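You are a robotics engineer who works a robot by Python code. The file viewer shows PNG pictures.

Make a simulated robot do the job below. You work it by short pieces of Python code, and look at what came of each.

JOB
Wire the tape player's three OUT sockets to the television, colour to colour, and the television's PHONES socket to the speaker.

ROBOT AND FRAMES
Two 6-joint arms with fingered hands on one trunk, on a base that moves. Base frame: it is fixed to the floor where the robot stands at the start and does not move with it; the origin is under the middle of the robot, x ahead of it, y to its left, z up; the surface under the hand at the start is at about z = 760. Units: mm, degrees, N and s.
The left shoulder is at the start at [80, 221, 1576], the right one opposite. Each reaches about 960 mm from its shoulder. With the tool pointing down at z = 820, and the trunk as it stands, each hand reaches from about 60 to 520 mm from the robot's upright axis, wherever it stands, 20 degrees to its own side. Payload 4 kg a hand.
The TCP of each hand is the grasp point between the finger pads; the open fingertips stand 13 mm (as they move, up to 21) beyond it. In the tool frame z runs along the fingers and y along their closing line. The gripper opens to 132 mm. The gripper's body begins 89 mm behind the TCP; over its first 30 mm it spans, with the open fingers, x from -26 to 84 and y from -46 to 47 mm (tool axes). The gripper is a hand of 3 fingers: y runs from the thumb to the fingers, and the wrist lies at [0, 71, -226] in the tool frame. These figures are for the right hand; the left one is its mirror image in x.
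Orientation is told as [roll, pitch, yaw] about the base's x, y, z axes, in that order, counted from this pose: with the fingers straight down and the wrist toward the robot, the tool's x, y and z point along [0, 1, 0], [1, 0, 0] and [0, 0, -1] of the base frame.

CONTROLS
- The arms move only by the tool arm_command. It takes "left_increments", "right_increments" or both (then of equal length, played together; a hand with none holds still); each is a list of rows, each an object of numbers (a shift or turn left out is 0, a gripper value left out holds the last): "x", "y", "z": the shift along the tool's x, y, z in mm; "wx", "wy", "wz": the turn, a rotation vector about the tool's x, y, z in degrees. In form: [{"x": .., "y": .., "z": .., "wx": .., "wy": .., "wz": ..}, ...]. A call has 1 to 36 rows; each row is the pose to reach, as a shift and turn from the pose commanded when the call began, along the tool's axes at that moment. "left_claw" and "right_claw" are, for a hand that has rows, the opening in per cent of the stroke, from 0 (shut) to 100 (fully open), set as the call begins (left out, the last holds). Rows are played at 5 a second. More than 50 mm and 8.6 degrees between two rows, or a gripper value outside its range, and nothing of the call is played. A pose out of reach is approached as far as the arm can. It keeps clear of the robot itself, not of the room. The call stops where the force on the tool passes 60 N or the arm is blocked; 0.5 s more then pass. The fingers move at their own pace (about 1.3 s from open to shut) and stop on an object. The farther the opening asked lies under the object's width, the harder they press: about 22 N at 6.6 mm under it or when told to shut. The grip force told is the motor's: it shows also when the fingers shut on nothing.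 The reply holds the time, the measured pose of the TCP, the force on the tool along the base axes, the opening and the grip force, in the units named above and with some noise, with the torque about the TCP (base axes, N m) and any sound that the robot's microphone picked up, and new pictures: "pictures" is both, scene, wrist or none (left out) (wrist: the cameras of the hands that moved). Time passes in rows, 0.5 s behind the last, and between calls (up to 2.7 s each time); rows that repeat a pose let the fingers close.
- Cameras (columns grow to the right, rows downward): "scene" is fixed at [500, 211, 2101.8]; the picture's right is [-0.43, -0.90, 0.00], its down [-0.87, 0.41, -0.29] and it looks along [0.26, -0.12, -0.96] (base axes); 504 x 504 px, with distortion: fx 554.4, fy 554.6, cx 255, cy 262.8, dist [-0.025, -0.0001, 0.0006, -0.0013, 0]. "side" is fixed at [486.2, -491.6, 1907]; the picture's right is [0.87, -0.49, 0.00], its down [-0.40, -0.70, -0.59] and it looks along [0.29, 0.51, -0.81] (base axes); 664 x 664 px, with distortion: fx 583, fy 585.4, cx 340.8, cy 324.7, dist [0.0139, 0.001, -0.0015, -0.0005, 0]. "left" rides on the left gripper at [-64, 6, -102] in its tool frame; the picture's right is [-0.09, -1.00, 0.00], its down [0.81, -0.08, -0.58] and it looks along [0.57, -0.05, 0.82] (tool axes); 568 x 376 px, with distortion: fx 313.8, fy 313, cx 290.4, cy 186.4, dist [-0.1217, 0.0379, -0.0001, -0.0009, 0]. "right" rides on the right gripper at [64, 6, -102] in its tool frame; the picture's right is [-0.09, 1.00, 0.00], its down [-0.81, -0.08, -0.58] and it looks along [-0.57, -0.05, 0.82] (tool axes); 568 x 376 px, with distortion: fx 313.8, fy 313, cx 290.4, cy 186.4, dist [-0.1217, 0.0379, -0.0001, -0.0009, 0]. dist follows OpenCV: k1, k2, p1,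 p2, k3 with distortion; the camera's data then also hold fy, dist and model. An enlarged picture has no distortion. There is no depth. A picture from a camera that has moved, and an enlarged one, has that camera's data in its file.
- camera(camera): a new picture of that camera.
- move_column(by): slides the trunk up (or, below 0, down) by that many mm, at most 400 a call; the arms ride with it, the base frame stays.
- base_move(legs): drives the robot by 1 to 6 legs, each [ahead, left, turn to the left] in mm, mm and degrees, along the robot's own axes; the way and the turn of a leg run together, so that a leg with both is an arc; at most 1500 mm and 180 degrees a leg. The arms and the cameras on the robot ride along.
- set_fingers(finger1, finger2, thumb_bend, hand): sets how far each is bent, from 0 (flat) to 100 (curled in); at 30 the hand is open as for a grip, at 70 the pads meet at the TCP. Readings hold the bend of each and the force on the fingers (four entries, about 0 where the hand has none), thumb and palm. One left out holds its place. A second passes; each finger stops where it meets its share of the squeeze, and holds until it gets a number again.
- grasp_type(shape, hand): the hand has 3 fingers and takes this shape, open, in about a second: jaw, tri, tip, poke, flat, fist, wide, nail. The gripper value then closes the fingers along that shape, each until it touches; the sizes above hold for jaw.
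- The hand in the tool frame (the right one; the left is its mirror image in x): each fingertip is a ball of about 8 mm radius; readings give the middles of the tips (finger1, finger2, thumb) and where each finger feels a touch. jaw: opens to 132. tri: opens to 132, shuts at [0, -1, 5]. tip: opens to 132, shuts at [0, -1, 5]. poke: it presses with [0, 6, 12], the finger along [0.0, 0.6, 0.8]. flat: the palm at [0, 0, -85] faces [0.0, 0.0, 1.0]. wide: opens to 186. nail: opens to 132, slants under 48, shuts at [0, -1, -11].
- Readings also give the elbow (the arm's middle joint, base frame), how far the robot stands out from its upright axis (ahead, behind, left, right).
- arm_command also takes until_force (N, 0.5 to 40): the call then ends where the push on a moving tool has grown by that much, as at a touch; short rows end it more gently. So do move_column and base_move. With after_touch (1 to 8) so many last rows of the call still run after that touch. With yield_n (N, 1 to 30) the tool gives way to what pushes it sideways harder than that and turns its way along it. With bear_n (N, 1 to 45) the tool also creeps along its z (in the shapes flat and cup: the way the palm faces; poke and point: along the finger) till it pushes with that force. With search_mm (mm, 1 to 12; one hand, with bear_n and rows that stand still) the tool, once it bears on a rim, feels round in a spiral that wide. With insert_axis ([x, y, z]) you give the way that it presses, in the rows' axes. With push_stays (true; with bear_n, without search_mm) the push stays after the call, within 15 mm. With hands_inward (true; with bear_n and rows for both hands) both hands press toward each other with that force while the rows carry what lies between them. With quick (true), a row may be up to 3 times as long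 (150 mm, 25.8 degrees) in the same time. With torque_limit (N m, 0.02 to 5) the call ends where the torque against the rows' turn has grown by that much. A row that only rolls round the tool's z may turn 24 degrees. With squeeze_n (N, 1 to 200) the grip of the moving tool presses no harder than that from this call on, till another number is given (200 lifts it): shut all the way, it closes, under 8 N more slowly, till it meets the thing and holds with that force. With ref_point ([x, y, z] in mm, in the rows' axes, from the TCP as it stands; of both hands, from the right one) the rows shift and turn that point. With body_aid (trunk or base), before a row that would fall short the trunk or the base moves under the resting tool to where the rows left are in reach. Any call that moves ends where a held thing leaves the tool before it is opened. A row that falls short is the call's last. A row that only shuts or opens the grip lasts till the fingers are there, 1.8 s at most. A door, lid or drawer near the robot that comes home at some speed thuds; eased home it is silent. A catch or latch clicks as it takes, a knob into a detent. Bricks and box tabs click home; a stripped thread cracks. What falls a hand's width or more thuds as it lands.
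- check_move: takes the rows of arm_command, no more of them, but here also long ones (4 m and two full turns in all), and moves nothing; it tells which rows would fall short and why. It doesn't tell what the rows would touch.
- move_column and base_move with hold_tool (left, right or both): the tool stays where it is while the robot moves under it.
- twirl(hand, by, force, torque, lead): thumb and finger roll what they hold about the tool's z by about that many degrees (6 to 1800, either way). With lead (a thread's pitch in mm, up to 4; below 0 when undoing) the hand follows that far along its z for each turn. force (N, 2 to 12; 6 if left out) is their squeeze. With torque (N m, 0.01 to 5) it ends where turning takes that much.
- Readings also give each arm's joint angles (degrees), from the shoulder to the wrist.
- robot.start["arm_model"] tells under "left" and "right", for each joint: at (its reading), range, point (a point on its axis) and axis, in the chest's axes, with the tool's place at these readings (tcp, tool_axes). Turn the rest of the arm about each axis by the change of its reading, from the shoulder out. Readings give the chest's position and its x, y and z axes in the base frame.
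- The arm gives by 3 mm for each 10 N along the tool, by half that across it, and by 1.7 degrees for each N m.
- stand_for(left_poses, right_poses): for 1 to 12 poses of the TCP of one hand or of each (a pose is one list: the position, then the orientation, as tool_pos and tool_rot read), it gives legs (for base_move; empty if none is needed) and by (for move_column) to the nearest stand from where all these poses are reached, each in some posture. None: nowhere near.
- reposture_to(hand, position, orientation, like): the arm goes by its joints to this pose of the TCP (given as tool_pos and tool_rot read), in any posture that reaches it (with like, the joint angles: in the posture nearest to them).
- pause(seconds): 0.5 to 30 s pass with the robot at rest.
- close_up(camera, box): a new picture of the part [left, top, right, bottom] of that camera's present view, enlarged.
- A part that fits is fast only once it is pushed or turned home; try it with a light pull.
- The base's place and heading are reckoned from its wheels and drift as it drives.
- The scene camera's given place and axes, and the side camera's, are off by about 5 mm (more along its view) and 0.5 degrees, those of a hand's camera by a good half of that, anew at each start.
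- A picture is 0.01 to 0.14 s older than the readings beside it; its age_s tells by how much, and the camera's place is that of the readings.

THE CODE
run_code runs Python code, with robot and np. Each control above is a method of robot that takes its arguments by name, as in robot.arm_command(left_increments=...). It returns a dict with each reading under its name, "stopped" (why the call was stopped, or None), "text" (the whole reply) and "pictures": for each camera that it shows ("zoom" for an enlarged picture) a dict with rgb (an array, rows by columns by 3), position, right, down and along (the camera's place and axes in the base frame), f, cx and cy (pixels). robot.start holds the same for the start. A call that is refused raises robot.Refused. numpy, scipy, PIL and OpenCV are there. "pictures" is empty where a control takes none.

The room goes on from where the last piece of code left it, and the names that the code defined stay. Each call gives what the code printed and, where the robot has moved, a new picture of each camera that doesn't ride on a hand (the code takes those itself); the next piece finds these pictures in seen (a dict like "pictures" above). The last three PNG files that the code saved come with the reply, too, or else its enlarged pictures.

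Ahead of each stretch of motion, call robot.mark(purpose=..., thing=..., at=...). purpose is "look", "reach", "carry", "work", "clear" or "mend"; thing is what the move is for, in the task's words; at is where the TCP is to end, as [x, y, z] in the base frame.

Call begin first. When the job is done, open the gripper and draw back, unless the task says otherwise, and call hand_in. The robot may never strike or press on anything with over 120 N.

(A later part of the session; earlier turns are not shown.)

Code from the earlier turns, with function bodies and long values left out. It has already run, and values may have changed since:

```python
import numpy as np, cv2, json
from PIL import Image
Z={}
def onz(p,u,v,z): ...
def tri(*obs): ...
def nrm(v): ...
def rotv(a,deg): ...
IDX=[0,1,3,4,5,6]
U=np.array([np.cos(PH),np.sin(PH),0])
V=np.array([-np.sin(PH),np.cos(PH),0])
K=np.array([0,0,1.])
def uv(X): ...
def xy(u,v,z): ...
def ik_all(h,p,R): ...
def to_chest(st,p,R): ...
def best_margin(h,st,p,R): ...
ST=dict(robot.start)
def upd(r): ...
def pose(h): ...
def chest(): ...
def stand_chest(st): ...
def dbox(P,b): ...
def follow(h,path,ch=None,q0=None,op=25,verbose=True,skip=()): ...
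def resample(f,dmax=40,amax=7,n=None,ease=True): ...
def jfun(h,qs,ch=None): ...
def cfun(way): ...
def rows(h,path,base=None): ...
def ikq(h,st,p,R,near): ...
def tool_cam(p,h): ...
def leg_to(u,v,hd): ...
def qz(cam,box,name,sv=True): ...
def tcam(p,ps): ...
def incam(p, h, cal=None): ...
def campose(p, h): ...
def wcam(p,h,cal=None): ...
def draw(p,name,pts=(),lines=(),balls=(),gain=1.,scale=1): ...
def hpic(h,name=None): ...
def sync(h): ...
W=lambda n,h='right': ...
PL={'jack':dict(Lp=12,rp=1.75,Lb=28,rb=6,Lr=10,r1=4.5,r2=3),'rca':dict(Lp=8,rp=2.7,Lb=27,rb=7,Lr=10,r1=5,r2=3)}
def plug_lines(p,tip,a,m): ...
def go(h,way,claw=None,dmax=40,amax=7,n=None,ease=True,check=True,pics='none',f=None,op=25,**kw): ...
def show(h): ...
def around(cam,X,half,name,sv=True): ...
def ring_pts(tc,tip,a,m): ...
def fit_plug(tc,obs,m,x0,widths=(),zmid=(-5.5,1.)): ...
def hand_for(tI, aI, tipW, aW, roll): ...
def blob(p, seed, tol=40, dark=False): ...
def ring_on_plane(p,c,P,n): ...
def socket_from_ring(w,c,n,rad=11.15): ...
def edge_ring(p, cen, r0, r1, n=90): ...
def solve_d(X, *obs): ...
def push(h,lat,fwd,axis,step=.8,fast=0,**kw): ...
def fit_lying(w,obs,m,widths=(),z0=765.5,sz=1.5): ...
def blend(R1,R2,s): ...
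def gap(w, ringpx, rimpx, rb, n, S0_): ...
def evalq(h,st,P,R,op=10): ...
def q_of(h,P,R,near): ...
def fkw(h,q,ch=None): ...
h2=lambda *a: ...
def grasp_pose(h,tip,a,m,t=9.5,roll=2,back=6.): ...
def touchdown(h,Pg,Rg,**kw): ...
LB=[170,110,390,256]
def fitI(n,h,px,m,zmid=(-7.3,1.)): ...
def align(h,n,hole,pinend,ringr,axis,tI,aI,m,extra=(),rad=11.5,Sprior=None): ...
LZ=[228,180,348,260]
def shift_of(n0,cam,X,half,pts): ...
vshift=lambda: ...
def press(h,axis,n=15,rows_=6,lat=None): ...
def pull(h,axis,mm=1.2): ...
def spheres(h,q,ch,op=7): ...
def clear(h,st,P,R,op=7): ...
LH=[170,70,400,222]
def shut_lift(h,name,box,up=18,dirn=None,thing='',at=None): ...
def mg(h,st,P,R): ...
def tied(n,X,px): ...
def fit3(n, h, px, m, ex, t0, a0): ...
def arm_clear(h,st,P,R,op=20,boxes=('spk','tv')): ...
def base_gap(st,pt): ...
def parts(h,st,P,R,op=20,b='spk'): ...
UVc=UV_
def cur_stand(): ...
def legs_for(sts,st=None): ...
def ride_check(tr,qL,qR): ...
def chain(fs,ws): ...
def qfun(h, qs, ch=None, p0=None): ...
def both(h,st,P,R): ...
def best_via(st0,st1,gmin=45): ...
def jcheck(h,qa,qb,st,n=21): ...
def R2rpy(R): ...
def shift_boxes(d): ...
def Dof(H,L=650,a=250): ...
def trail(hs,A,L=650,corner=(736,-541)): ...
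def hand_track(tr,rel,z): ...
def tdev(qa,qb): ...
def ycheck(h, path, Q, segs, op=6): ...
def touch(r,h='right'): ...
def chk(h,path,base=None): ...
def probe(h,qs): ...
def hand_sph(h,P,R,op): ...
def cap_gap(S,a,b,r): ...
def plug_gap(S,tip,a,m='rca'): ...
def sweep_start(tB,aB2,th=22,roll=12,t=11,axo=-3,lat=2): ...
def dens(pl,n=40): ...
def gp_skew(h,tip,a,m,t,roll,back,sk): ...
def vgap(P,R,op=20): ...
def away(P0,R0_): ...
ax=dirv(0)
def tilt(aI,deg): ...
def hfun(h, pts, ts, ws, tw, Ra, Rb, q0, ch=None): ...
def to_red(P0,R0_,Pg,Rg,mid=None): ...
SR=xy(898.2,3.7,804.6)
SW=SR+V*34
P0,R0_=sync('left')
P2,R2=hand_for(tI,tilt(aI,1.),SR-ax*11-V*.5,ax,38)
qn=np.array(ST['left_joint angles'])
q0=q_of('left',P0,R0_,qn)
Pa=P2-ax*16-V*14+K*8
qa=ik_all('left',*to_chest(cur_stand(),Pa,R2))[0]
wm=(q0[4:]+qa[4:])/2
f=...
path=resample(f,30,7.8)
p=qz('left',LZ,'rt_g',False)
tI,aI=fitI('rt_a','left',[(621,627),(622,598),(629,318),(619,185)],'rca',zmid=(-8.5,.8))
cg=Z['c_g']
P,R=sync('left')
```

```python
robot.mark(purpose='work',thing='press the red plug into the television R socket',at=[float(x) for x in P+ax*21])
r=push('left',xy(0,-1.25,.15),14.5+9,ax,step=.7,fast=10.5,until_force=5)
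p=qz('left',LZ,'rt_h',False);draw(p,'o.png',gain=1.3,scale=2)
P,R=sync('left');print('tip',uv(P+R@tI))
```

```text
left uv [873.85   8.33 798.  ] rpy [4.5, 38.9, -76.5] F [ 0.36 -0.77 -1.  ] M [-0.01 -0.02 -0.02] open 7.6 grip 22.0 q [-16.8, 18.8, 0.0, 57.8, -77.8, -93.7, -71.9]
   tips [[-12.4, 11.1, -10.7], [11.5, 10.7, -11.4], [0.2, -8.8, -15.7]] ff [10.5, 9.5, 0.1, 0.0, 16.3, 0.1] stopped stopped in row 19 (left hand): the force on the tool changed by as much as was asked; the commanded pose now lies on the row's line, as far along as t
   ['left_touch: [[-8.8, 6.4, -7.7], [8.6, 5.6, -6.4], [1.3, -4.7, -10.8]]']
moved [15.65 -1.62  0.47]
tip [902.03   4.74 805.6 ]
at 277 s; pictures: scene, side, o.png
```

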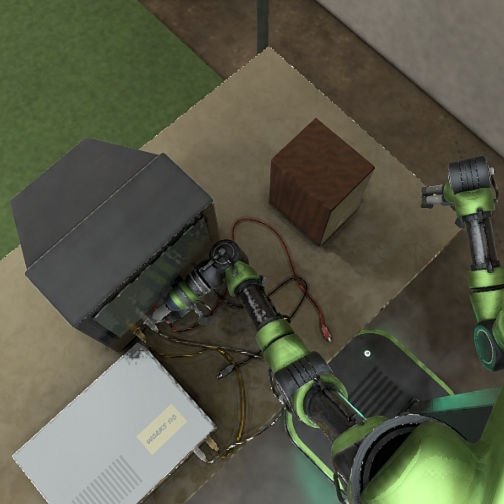

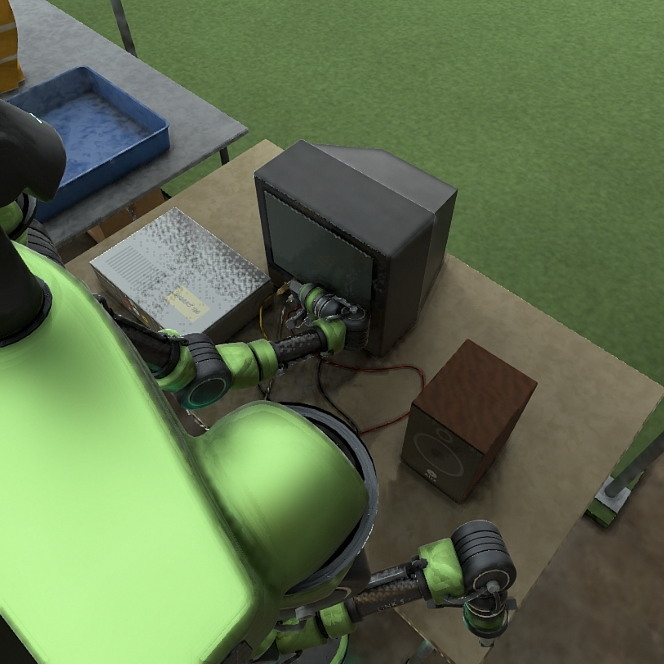

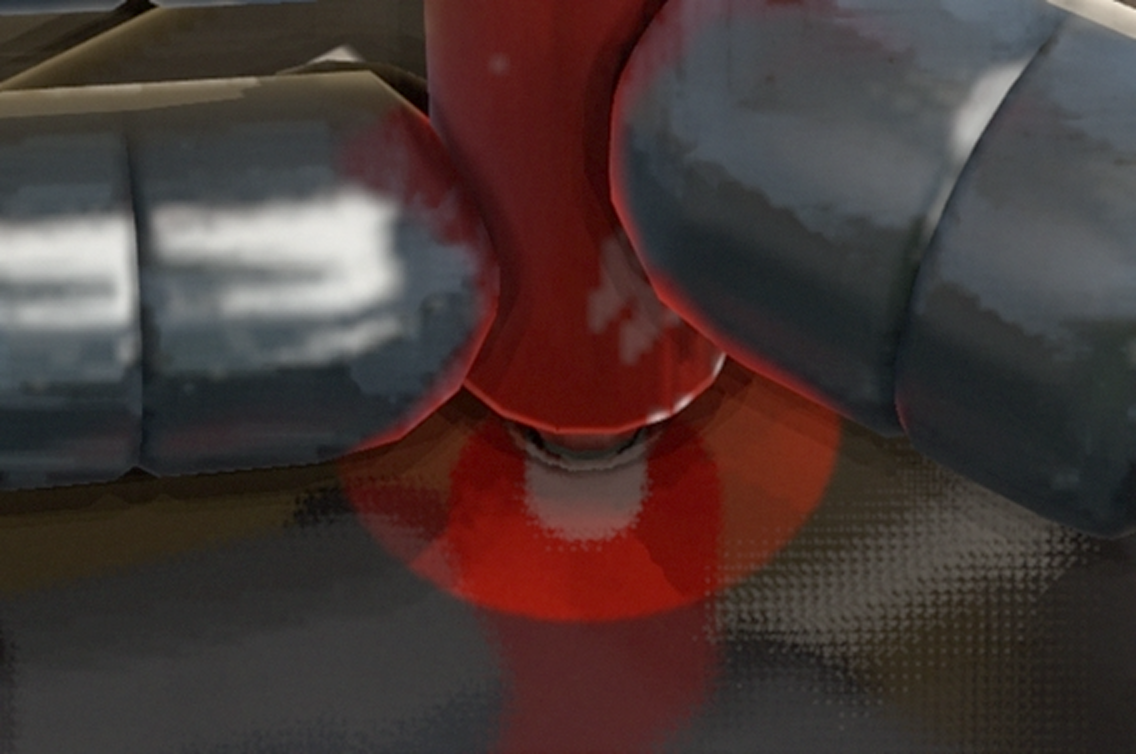

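```python
r=press('left',ax,16,12)
P,R=sync('left');print('tip',uv(P+R@tI))
if 'snap' in r['text']:
    r=pull('left',ax,9.);P,R=sync('left');print('tip',uv(P+R@tI))
p=qz('left',LZ,'rt_i',False);draw(p,'o.png',gain=1.2,scale=2)
around('scene',xy(590,-245,766),24,'c_red3');qz('scene',[150,190,370,410],'c_a')
```

```text
left uv [881.67   7.61 797.5 ] rpy [4.2, 39.0, -76.5] F [-15.78  -0.96   1.  ] M [-0.02 -0.07 -0.07] open 7.6 grip 22.4 q [-16.6, 20.9, 0.0, 54.4, -77.7, -93.4, -70.9]
   tips [[-12.4, 11.1, -10.7], [11.5, 10.7, -11.4], [0.2, -8.8, -15.7]] ff [12.3, 8.7, 0.1, 0.1, 18.9, 0.0] stopped 
   ['left_mean force: [-10.39, -4.03, 1.05]', 'left_touch: [[-9.1, 6.2, -8.8], [8.8, 4.7, -6.0], [2.7, -5.0, -10.6]]', 'heard: snap']
tip [908.63   4.35 806.16]
left uv [881.13   7.28 797.8 ] rpy [4.6, 38.9, -76.4] F [ 3.16  1.08 -1.1 ] M [ 0.03 -0.03  0.04] open 7.5 grip 22.0 q [-16.7, 19.9, 0.0, 56.3, -77.8, -93.5, -71.4]
   tips [[-12.4, 11.1, -10.7], [11.5, 10.7, -11.4], [-0.6, -9.9, -15.1]] ff [9.8, 8.7, 0.1, 0.1, 17.6, 0.0] stopped 
   ['left_mean force: [0.15, 1.04, -0.53]', 'left_touch: [[-8.0, 6.0, -8.4], [8.3, 4.9, -5.2], [0.8, -4.4, -10.0]]']
mean uv [ 0.5   0.93 -0.53]
tip [907.02   4.39 806.36]
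at 281 s; pictures: scene, side, o.png, c_red3.png, c_a.png
```

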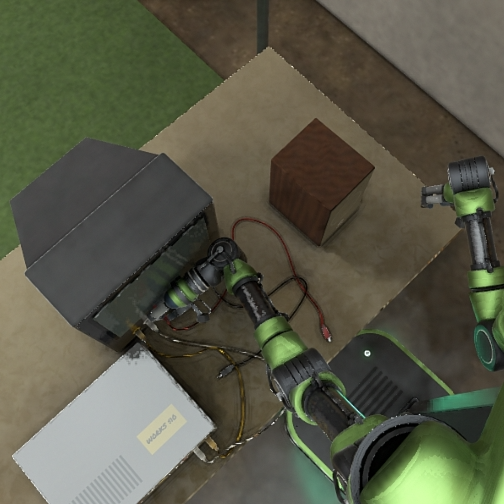

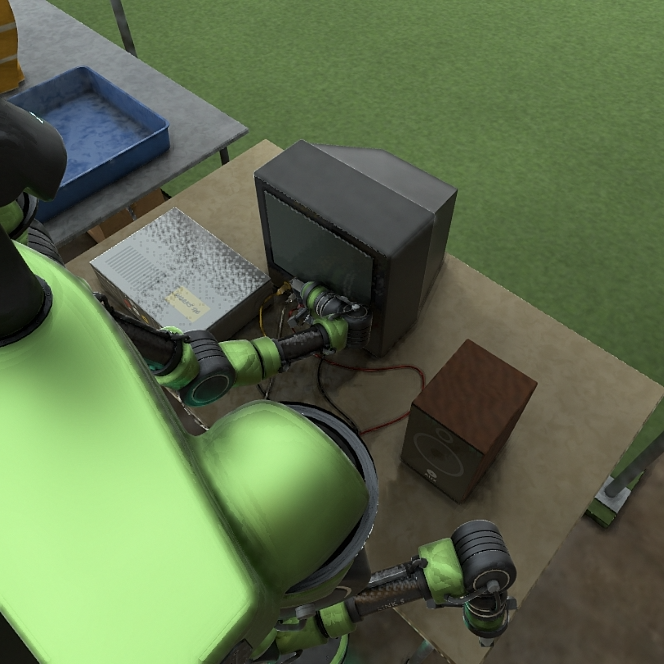

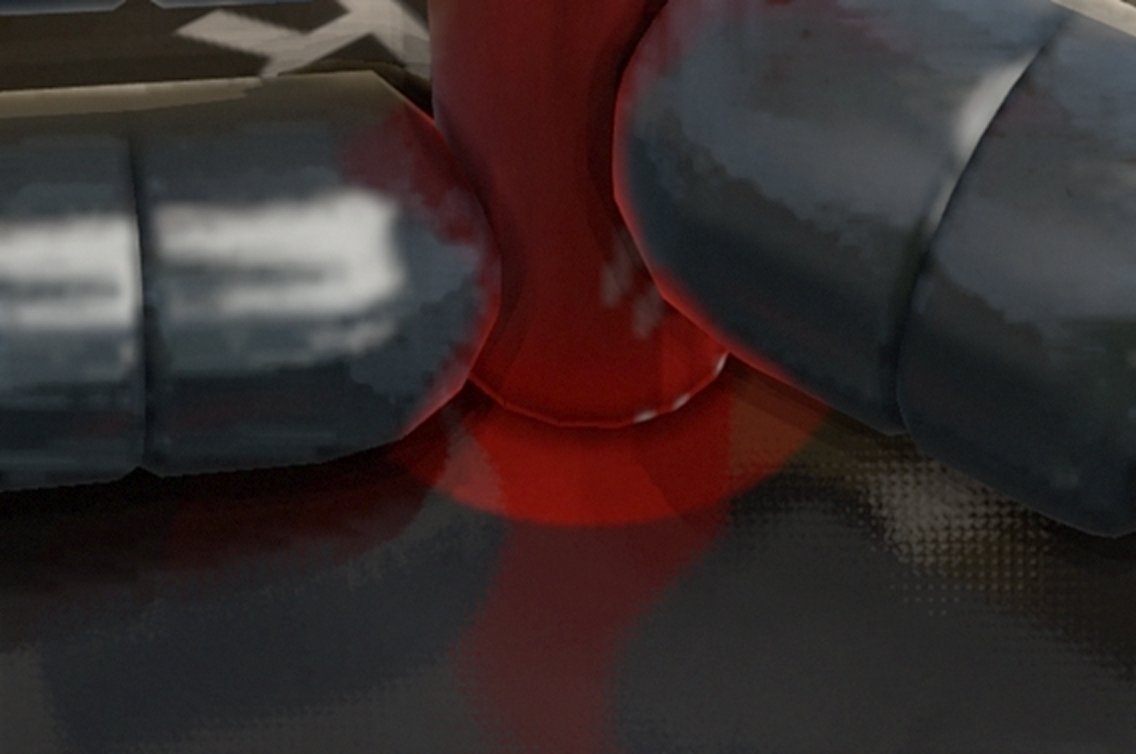

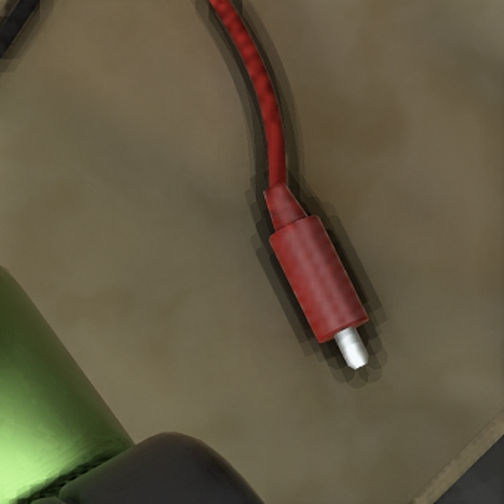

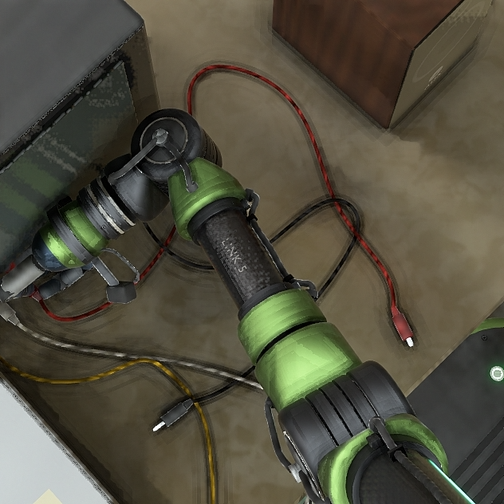

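```python
cr=Z['c_red3'];RB=(onz(cr,359,367,771.3)+xy(-1,2,-5),nrm(onz(cr,359,367,771.3)-onz(cr,275,188,771.3)));print(uv(RB[0]))
Pg,Rg=grasp_pose('left',*RB,PL['rca'],10,2.2,6.4)
def to_red2(P0,R0_,Pg,Rg):
    z_=R0_[:,2];qn=np.array(ST['left_joint angles']);q0=q_of('left',P0,R0_,qn)
    P1=P0-z_*14;P2=P0-z_*40-ax*16;q2=q_of('left',P2,R0_,q0);qe=ik_all('left',*to_chest(cur_stand(),Pg+K*28,Rg))[0]
    wm=(q2[4:]+qe[4:])/2;wm[1]=-102
    f2=hfun('left',[P2,xy(812,-45,852),xy(710,-140,855),Pg+K*62+U*22+V*14,Pg+K*28],[0,.15,.5,.88,1],[q2[4:],wm,qe[4:]],[0,.5,1],R0_,Rg,q2)
    return chain([cfun([(P0,R0_),(P1,R0_),(P2,R0_)]),f2],[1,8])
P0,R0_=sync('left');f=to_red2(P0,R0_,Pg,Rg);path=resample(f,42,8.2);Q=follow('left',path,op=20);c=chk('left',path[:36]);print(len(path),c)
if 'every row' in c and len(path)<=35:
    robot.mark(purpose='clear',thing='red plug in the television R socket',at=[float(x) for x in P0-R0_[:,2]*40])
    r=upd(robot.arm_command(left_increments=[{}],left_claw=15));show('left')
    P0,R0_=sync('left');f=to_red2(P0,R0_,Pg,Rg)
    robot.mark(purpose='reach',thing='other red plug',at=[float(x) for x in Pg])
    r=go('left',[],f=f,dmax=42,amax=8.2,check=False)
    p=qz('left',LH,'rb_h',False);draw(p,'o.png',gain=1.2,scale=2)
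    p=qz('scene',[125,195,345,415],'c_a',False);draw(p,'o2.png',gain=1.5,scale=2)
```

```text
[ 553.28 -239.6   766.3 ]
  left 29 rows; joint margin 13 at row 14 min|q6| 95 end [-31. -11. 107.  39. -97. 107.] {'tv:tip': (4, 0), 'tv:finger': (6, 0), 'table:tip': (28, 28), 'table:finger': (35, 28), 'phones:finger': (39, 1)}
29 every row is in reach
left uv [878.4    8.27 798.1 ] rpy [4.5, 38.9, -76.4] F [-0.3  -0.53  0.5 ] M [ 0.02 -0.02  0.02] open 19.7 grip 0.2 q [-16.7, 19.8, 0.0, 56.3, -77.7, -93.5, -71.4]
   tips [[-12.4, 17.7, -10.7], [12.0, 17.9, -10.3], [-1.0, -18.9, -12.2]] ff [0.0, 0.0, 0.0, 0.1, 0.1, 0.1] stopped 
left uv [ 576.22 -250.06  787.5 ] rpy [10.1, -2.2, 87.7] F [-0.16 -0.15 -0.4 ] M [ 0.01  0.02 -0.02] open 19.7 grip 0.1 q [-31.4, -11.2, 0.0, 107.4, 39.2, -97.0, 107.3]
   tips [[-12.4, 17.7, -10.7], [12.0, 17.9, -10.3], [-1.0, -18.9, -12.2]] ff [0.1, 0.1, 0.0, 0.0, 0.0, 0.0] stopped 
   []
at 288 s; pictures: scene, side, o.png, o2.png
```

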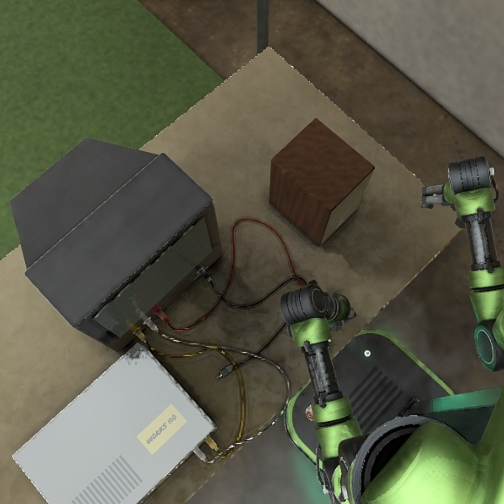

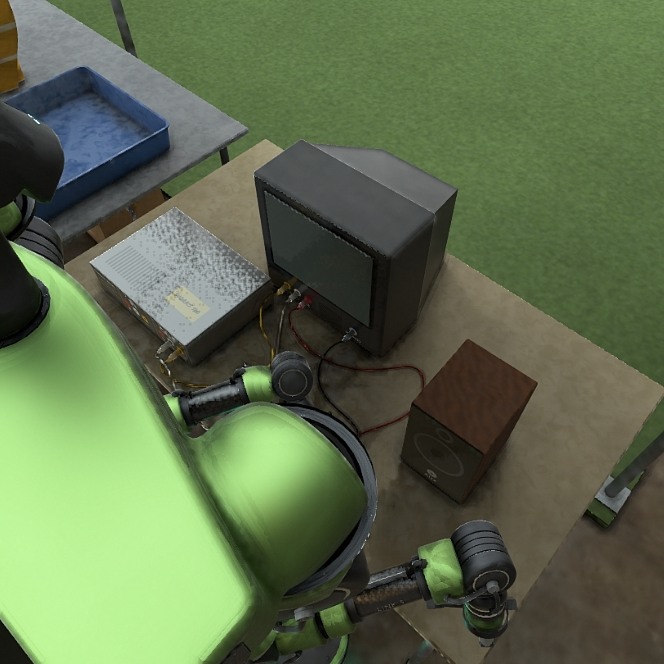

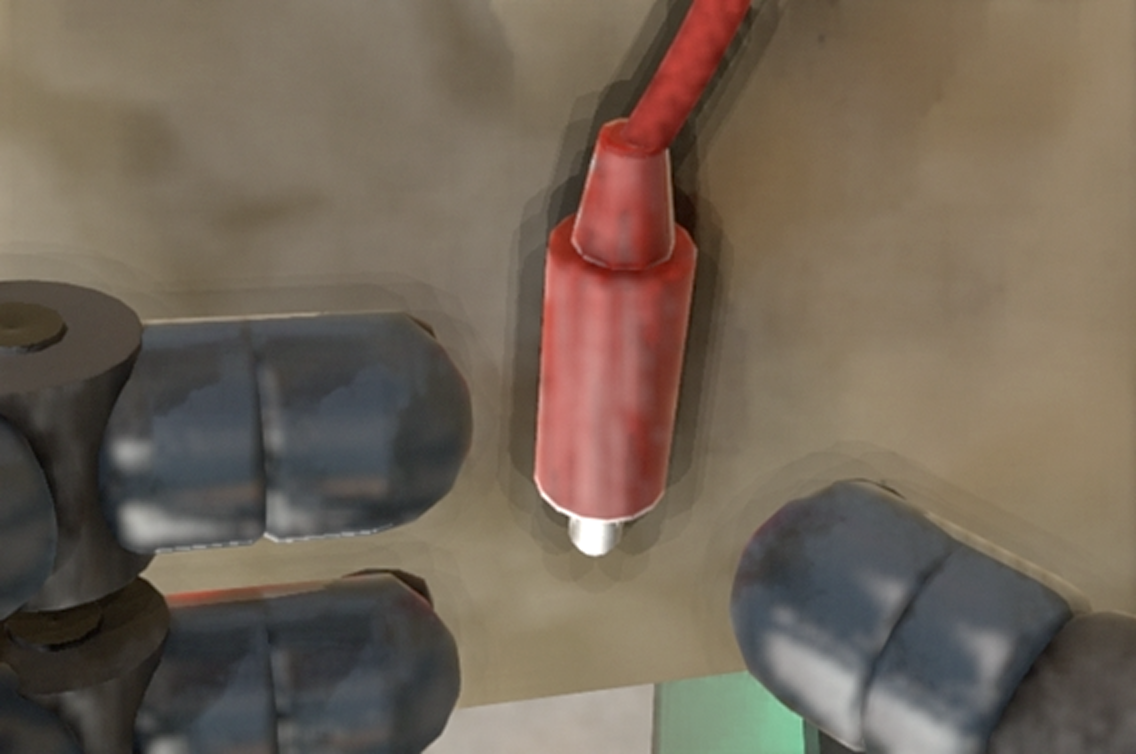

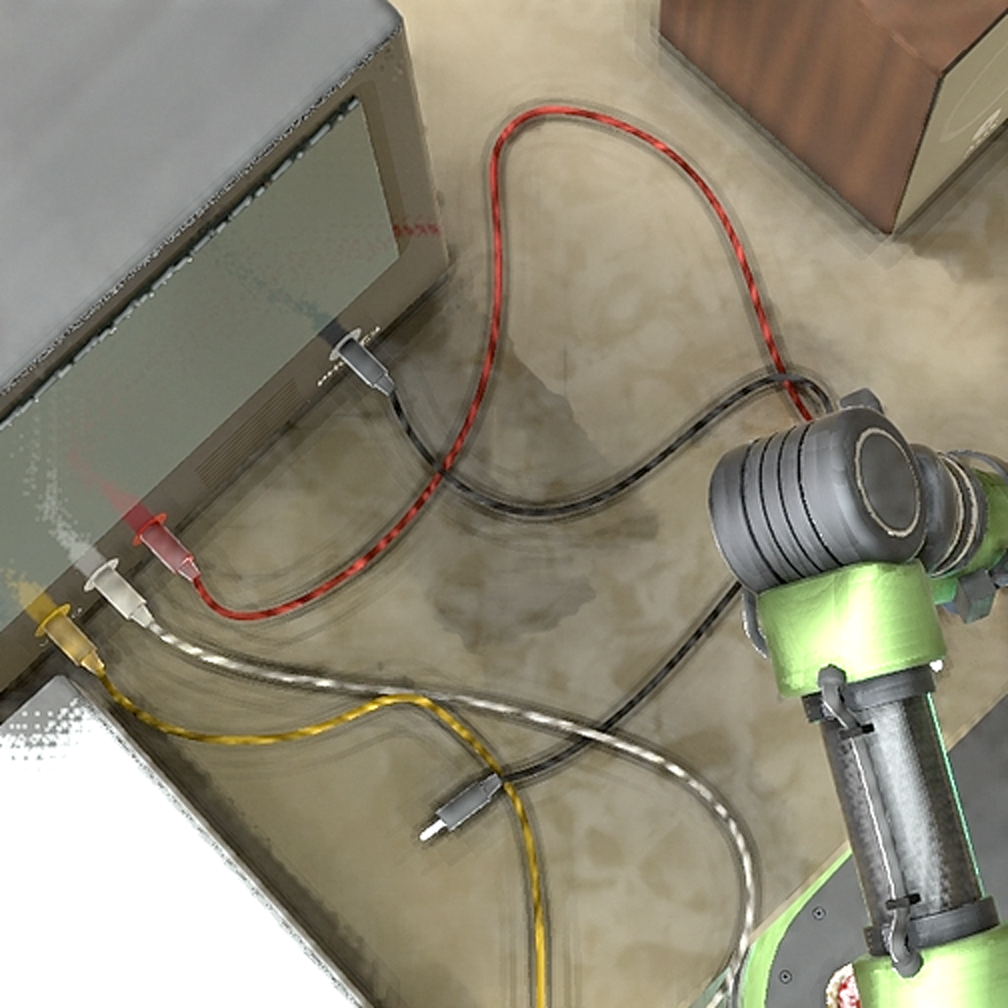

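```python
w=W('rb_h','left');tB,aB2=fit_lying(w,[h2(595,556),h2(599,521),h2(623,269),h2(632,155)],PL['rca'],z0=766.3,sz=.7)
Pg,Rg=grasp_pose('left',tB,aB2,PL['rca'],10,2.2,6.4)
touchdown('left',Pg,Rg)
p=qz('left',LB,'rb_d',False);draw(incam(p,'left'),'o.png',gain=1.2,scale=2)
```

```text
tip [ 554.42 -241.38  766.69] dir 159.0 res [ 0.2 -0.2 -0.  -0.9 -0.4  0.7  0.2  0.1  0.6]
left uv [ 577.7  -249.22  760.1 ] rpy [10.2, -2.1, 89.1] F [ 0.26 -0.73 -0.3 ] M [-0.02  0.02 -0.03] open 19.7 grip 0.1 q [-31.0, -11.1, 0.0, 102.7, 39.0, -92.9, 105.3]
   tips [[-12.4, 17.7, -10.7], [12.0, 17.9, -10.3], [-1.0, -18.9, -12.2]] ff [0.0, 0.0, 0.1, 0.0, 0.1, 0.0] stopped stopped in row 10 (left hand): the force on the tool changed by as much as was asked; the commanded pose now lies on the row's line, as far along as t
   []
left uv [ 577.16 -249.55  759.8 ] rpy [10.2, -2.0, 89.0] F [ 0.09 -0.35  6.  ] M [-0.09 -0.03  0.02] open 19.8 grip 0.0 q [-31.1, -11.1, 0.0, 102.5, 39.1, -92.6, 105.1]
   tips [[-12.4, 17.7, -10.7], [12.0, 17.9, -10.3], [0.5, -18.6, -13.3]] ff [0.6, 0.0, 0.0, 0.1, 4.6, 0.1] stopped 
   ['left_mean force: [0.38, -0.09, 3.15]', 'left_touch: [[-15.5, 13.5, -2.8], -, [-5.0, -16.7, -2.3]]']
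[ 577.71 -249.    758.78]
at 292 s; pictures: scene, side, o.png
```

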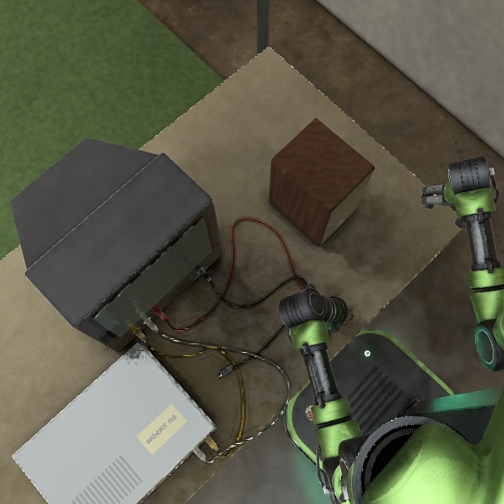

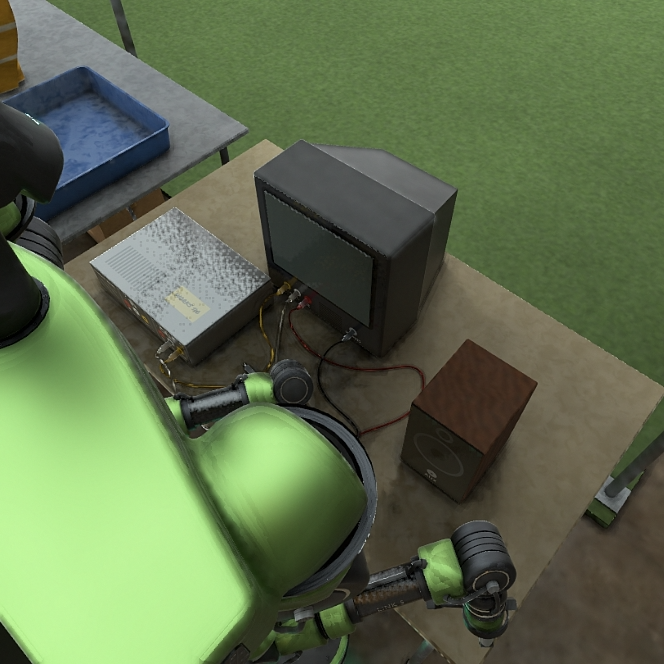

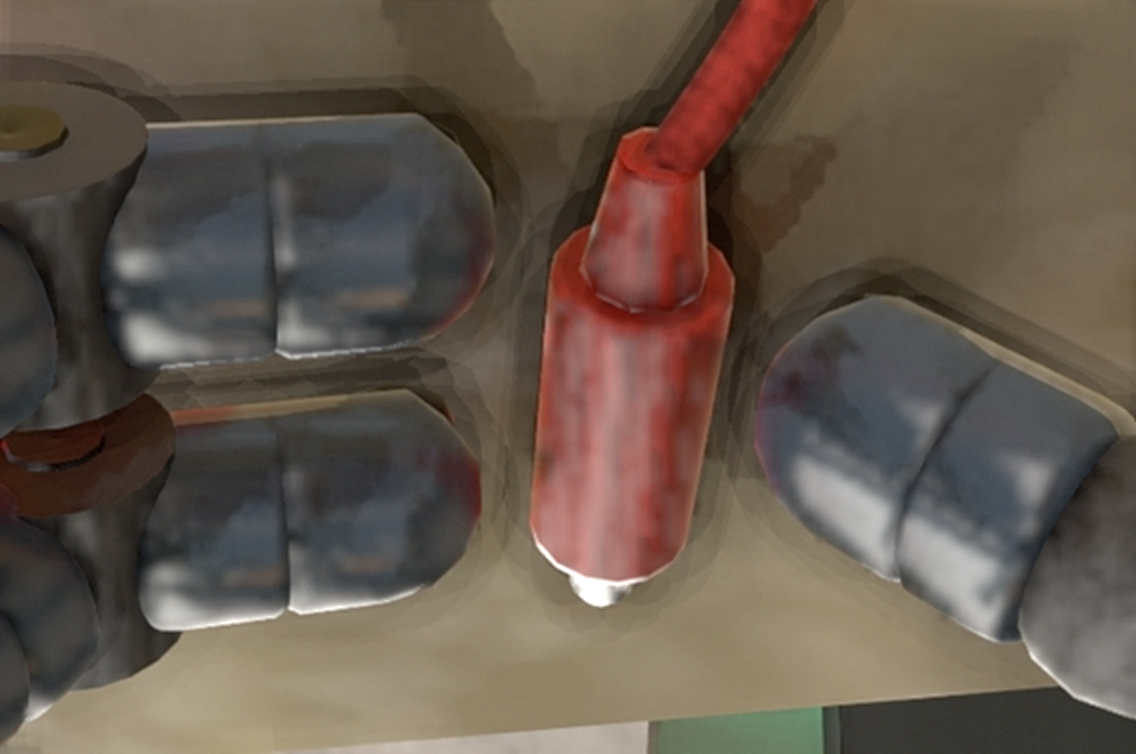

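```python
SvR=xy(606.3,192.8,804.5)
shut_lift('left','rb_g',LB,up=20,dirn=V*4+U*3,thing='red plug to the tape player OUT R socket',at=hand_for(tI,aI,SvR+UVc*10,UVc,-28)[0])
```

```text
left uv [ 575.76 -247.55  758.9 ] rpy [10.2, -2.3, 89.0] F [-0.55 -0.33  1.8 ] M [ 0.02 -0.02 -0.02] open 8.5 grip 15.1 q [-31.1, -11.2, 0.0, 102.5, 38.9, -92.6, 105.1]
   tips [[-12.3, 10.7, -11.9], [11.5, 11.5, -11.0], [-0.1, -10.8, -14.1]] ff [8.0, 5.9, 0.1, 0.0, 12.0, 0.0] stopped 
   ['left_mean force: [-0.02, -0.74, 3.32]', 'left_touch: [[-9.7, 5.8, -8.9], [9.6, 5.1, -6.7], [0.4, -4.1, -10.7]]']
left uv [ 580.35 -244.86  777.7 ] rpy [10.2, -2.3, 89.1] F [-0.29 -0.21  0.6 ] M [-0.02 -0.    0.05] open 7.8 grip 15.0 q [-30.1, -11.3, 0.0, 105.8, 39.1, -95.7, 106.4]
   tips [[-11.4, 11.4, -11.0], [11.5, 11.5, -11.0], [-0.1, -10.8, -14.1]] ff [6.8, 5.9, 0.1, 0.1, 11.5, 0.0] stopped 
   ['left_touch: [[-9.4, 6.0, -10.0], [9.4, 5.8, -5.6], [0.2, -6.0, -10.8]]']
at 294 s; pictures: scene, side, o.png
```

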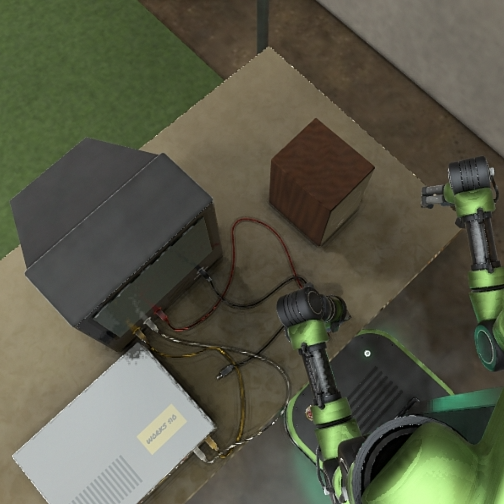

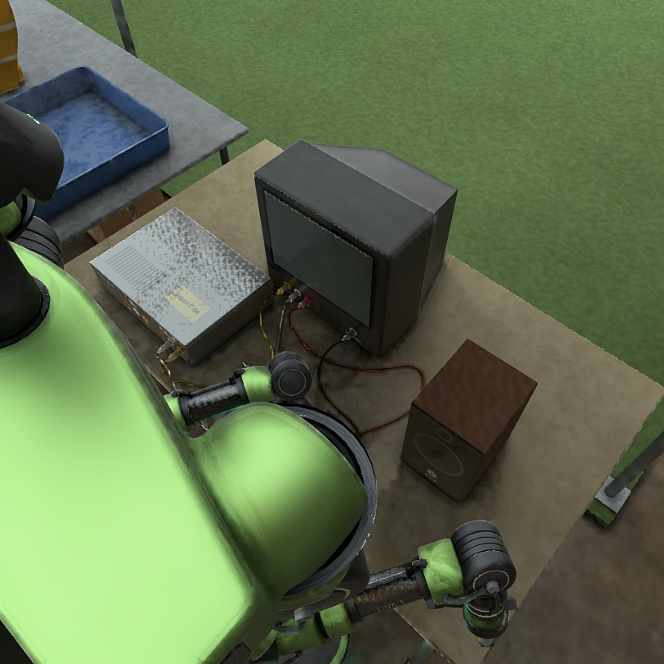

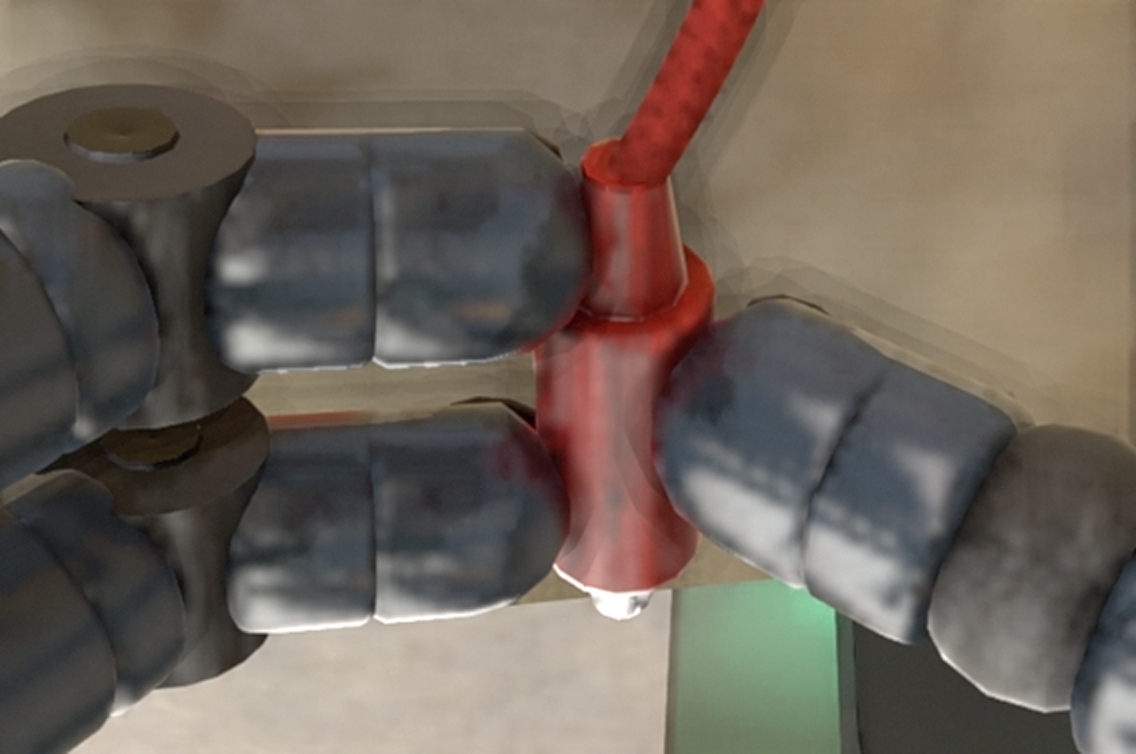

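```python
tI,aI=fitI('rb_g','left',[(620,620),(622,592),(630,321),(625,185)],'rca',zmid=(-8.8,.8))
shift_boxes(np.array([0,-2,0]))
tipW_=SvR-np.cross(K,UVc)*34+UVc*9.3
P0,R0_=sync('left');P2,R2=hand_for(tI,aI,SvR-UVc*10,UVc,-28);qn=np.array(ST['left_joint angles']);q0=q_of('left',P0,R0_,qn)
Pa=xy(522,203,838);Ra=rotv(K,12)@R2;qa=ik_all('left',*to_chest(cur_stand(),Pa,Ra))[0];print(qa.round(),both('left',cur_stand(),P2,R2)[0])
ws=[q0[4:],[12,-103,35],[-12,-103,-35],[-8,-100,-105],qa[4:]]
f1=hfun('left',[P0,xy(612,-205,832),xy(690,-85,868),xy(690,40,895),xy(612,150,898),Pa],[0,.14,.38,.58,.8,1],ws,[0,.27,.52,.8,1],R0_,Ra,q0)
f=chain([f1,cfun([(Pa,Ra),(P2-UVc*16+K*6+V*4,blend(Ra,R2,.8)),(P2,R2)])],[8,1])
path=resample(f,30,8);Q=follow('left',path,op=8);print(len(path),chk('left',path[:36]));print([uv(p[0]).round().tolist() for p in path]);print(Q[::2][:,IDX].round().tolist())
print([round(np.degrees(np.arctan2(*(uv(p[1]@aI)[[1,0]])))) for p in path[::2]])
```

```text
tip [27.69 -2.26 -4.75] nose-down 8.6 yaw -4.7 mid [ 0.    0.05 -8.96] res [ 0.6  0.1 -0.1 -0.  -1.7 -0.6  1.2  0.5 -0.2]
   front finger 7.1 behind the face; rear finger 4.2 beyond the rim
[  69.  -11.    0.  116.    2.  -90. -148.] ([60, -9, 107, 2, -83, -150], 22)
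  left 28 rows; joint margin 12 at row 8 min|q6| 83 end [  60.   -9.  107.    3.  -83. -151.] {'vcr:tip': (17, 27), 'vcr:finger': (19, 27), 'table:tip': (25, 0), 'table:finger': (33, 0)}
28 every row is in reach
[[583.0, -241.0, 784.0], [588.0, -236.0, 795.0], [593.0, -230.0, 806.0], [599.0, -222.0, 816.0], [606.0, -213.0, 826.0], [615.0, -201.0, 834.0], [626.0, -186.0, 841.0], [641.0, -167.0, 848.0], [657.0, -145.0, 854.0], [672.0, -122.0, 859.0], [684.0, -100.0, 864.0], [692.0, -78.0, 870.0], [697.0, -52.0, 877.0], [698.0, -23.0, 884.0], [696.0, 6.0, 891.0], [691.0, 35.0, 895.0], [681.0, 64.0, 896.0], [667.0, 90.0, 897.0], [649.0, 114.0, 898.0], [629.0, 136.0, 898.0], [606.0, 155.0, 898.0], [582.0, 171.0, 889.0], [561.0, 185.0, 873.0], [540.0, 196.0, 855.0], [525.0, 202.0, 834.0], [543.0, 197.0, 811.0], [560.0, 192.0, 800.0], [569.0, 190.0, 797.0]]
[[-30.0, -12.0, 108.0, 38.0, -97.0, 103.0], [-31.0, -16.0, 115.0, 33.0, -98.0, 90.0], [-31.0, -19.0, 122.0, 27.0, -100.0, 76.0], [-28.0, -22.0, 126.0, 20.0, -102.0, 57.0], [-19.0, -24.0, 128.0, 12.0, -103.0, 34.0], [-11.0, -24.0, 128.0, 2.0, -103.0, 12.0], [-3.0, -23.0, 129.0, -7.0, -103.0, -12.0], [10.0, -22.0, 131.0, -12.0, -103.0, -36.0], [26.0, -19.0, 131.0, -11.0, -102.0, -62.0], [39.0, -16.0, 130.0, -10.0, -101.0, -85.0], [51.0, -14.0, 128.0, -8.0, -100.0, -109.0], [61.0, -12.0, 123.0, -3.0, -95.0, -131.0], [69.0, -11.0, 116.0, 2.0, -89.0, -148.0], [62.0, -9.0, 108.0, 3.0, -83.0, -151.0]]
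[161, 148, 134, 118, 102, 88, 75, 66, 55, 46, 34, 20, 10, 0]
at 294 s; pictures: scene, side
```

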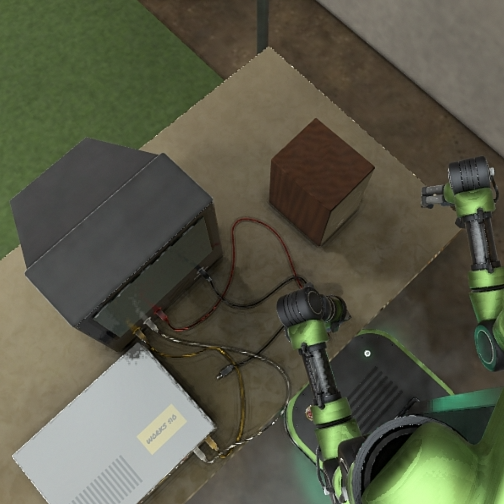

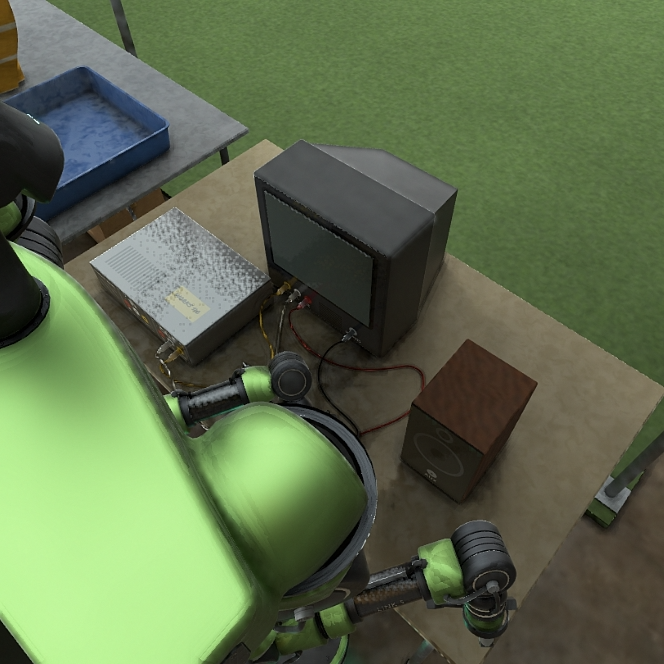

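```python
r=go('left',[],f=f,dmax=27,amax=7.6,check=False)
p=qz('left',LB,'rv_a',False);draw(incam(p,'left'),'o.png',gain=1.3,scale=2)
p=qz('left',LZ,'rv_g',False);draw(p,'o2.png',gain=1.3,scale=2)
around('scene',SvR-UVc*22,16,'c_g')
```

```text
left uv [566.23 188.83 798.6 ] rpy [11.0, -27.1, -76.5] F [-0.68  0.46 -0.1 ] M [ 0.02 -0.01 -0.02] open 6.6 grip 15.8 q [60.5, -9.5, 0.0, 108.3, 2.7, -83.1, -151.1]
   tips [[-11.8, 9.8, -12.1], [11.9, 10.3, -11.3], [-0.2, -10.6, -12.8]] ff [7.4, 6.8, 0.0, 0.0, 13.0, 0.0] stopped 
   ['left_touch: [[-8.1, 5.0, -7.2], [7.6, 5.0, -4.9], [-0.2, -5.9, -10.5]]']
at 301 s; pictures: scene, side, o.png, o2.png, c_g.png
```

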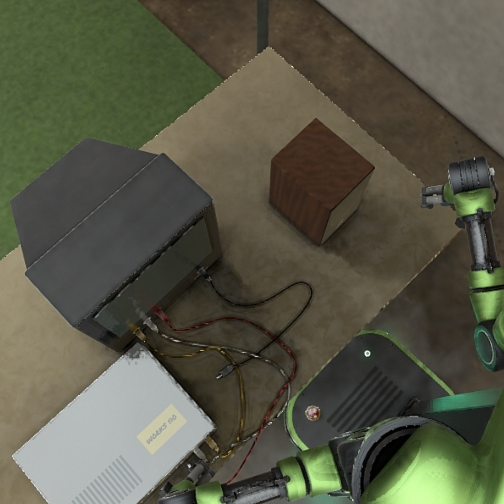

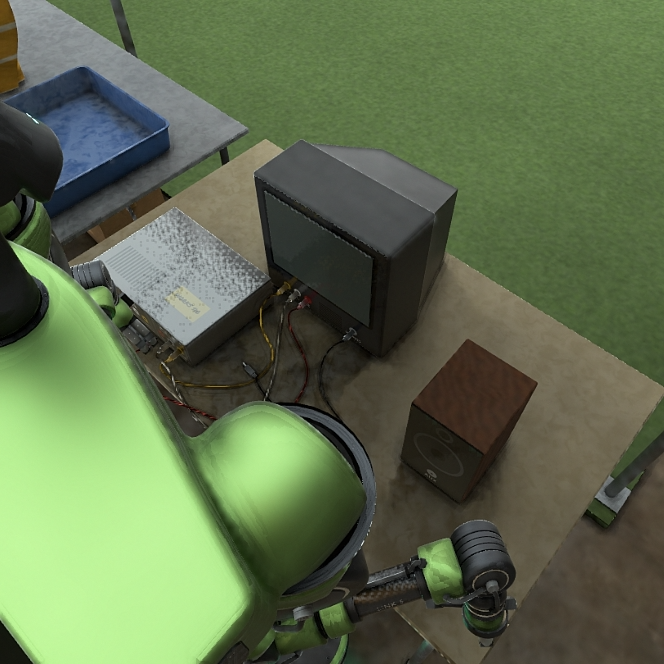

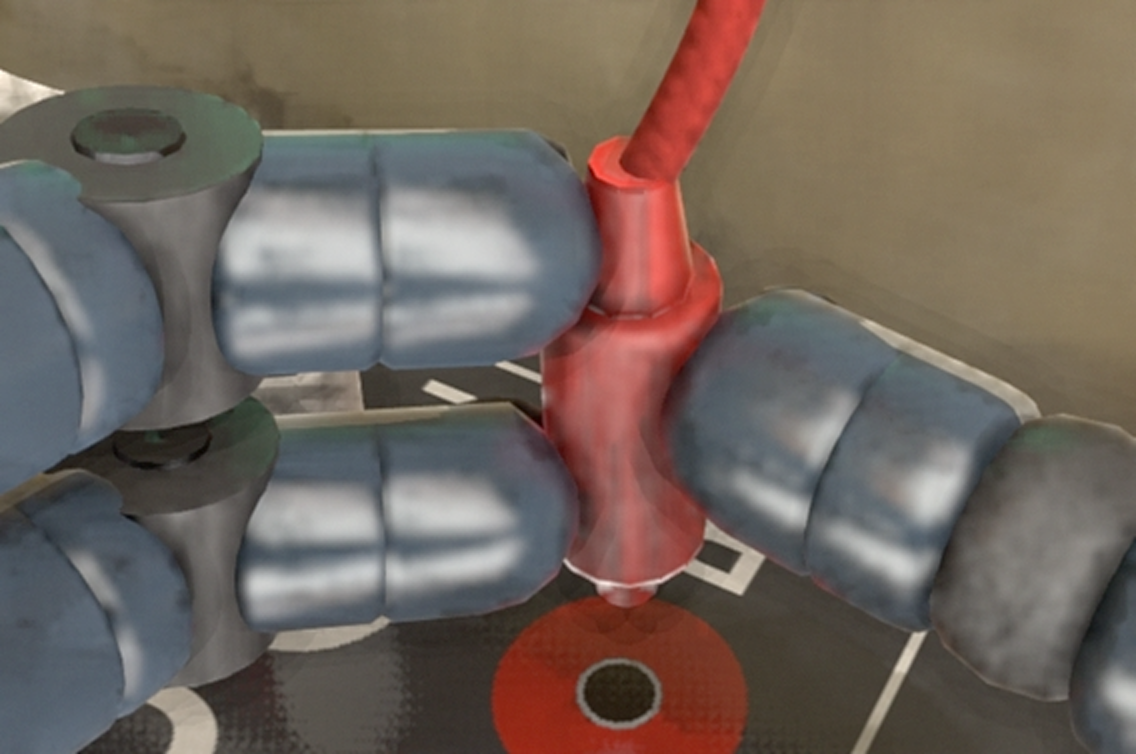

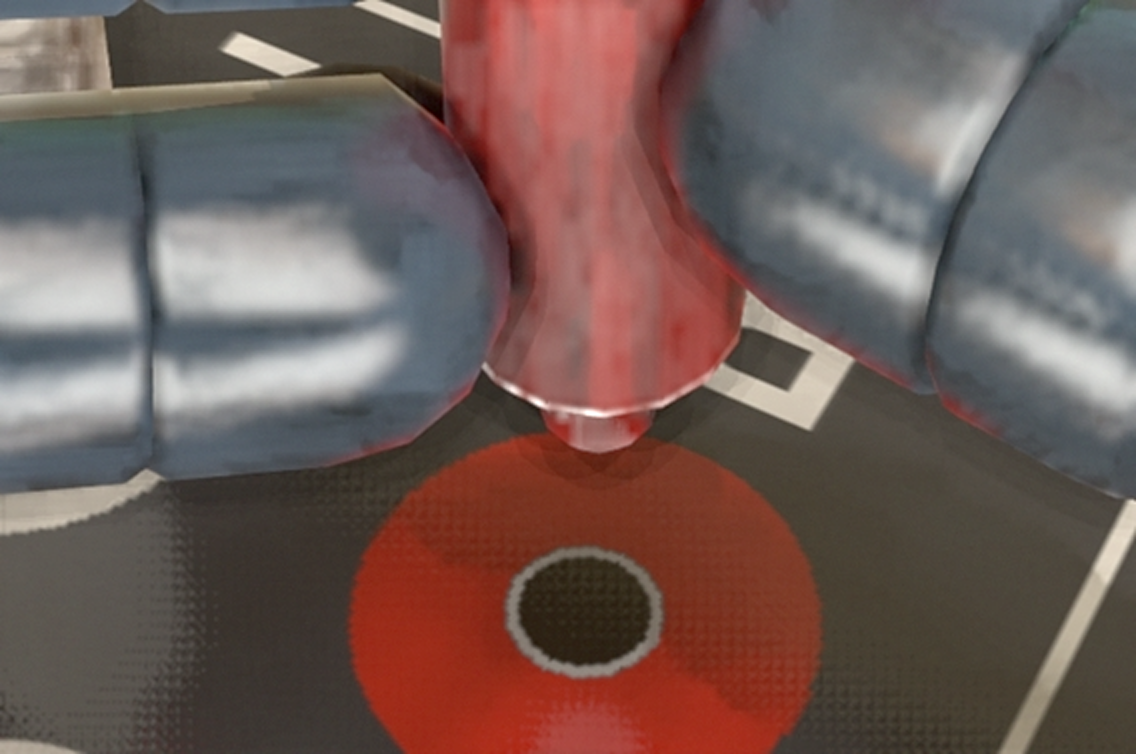

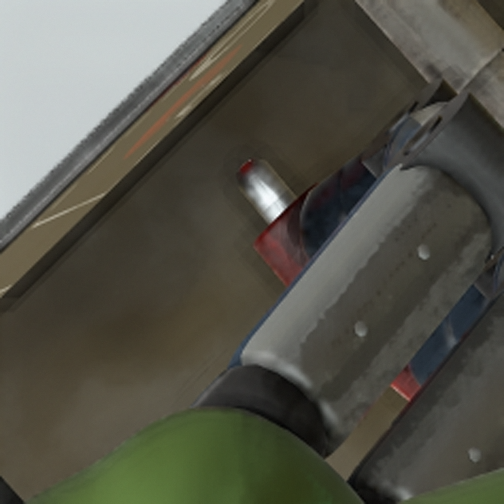

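```python
tI,aI=fitI('rv_a','left',[(627,607),(628,586),(636,316),(633,187)],'rca',zmid=(-8.3,.8))
d0,Sw=align('left','rv_g',(585,612),(598,452),None,UVc,tI,aI,'rca',Sprior=SvR)
d1,Sw1=align('left','rv_g',(585,612),(598,452),(85,135),UVc,tI,aI,'rca',[(Z['c_g'],(255,176.5),(182.5,107.5),.35)],rad=11.6)
im=cv2.resize(Z['c_g']['rgb'][30:230,100:320],None,fx=4,fy=4,interpolation=cv2.INTER_CUBIC);Image.fromarray(np.clip(im*1.6,0,255).astype(np.uint8)).save('o.png')
```

```text
tip [27.35 -2.79 -3.58] nose-down 10.1 yaw -4.8 mid [ 0.   -0.46 -8.48] res [ 0.3  0.7  0.1 -1.1 -1.3  0.6  0.9 -0.2 -0.2]
   front finger 7.1 behind the face; rear finger 4.1 beyond the rim
socket [606.28 192.19 804.86] fit 0.00 n=0 d by plug fit [14.37  0.03  1.73] plug axis [ 1.   -0.04 -0.02]
depth corr [0. 0.] res [0. 0.] socket [606.28 192.19 804.86] d [14.37  0.03  1.73]
socket [605.93 192.32 805.09] fit 0.42 n=45 d by plug fit [14.01  0.16  1.96] plug axis [ 1.   -0.04 -0.02]
depth corr [0.37 0.29] res [ 0.2  0.2  1.8 -0.5] socket [606.23 192.21 804.9 ] d [14.09  0.14  1.93]
at 301 s; pictures: o.png
```

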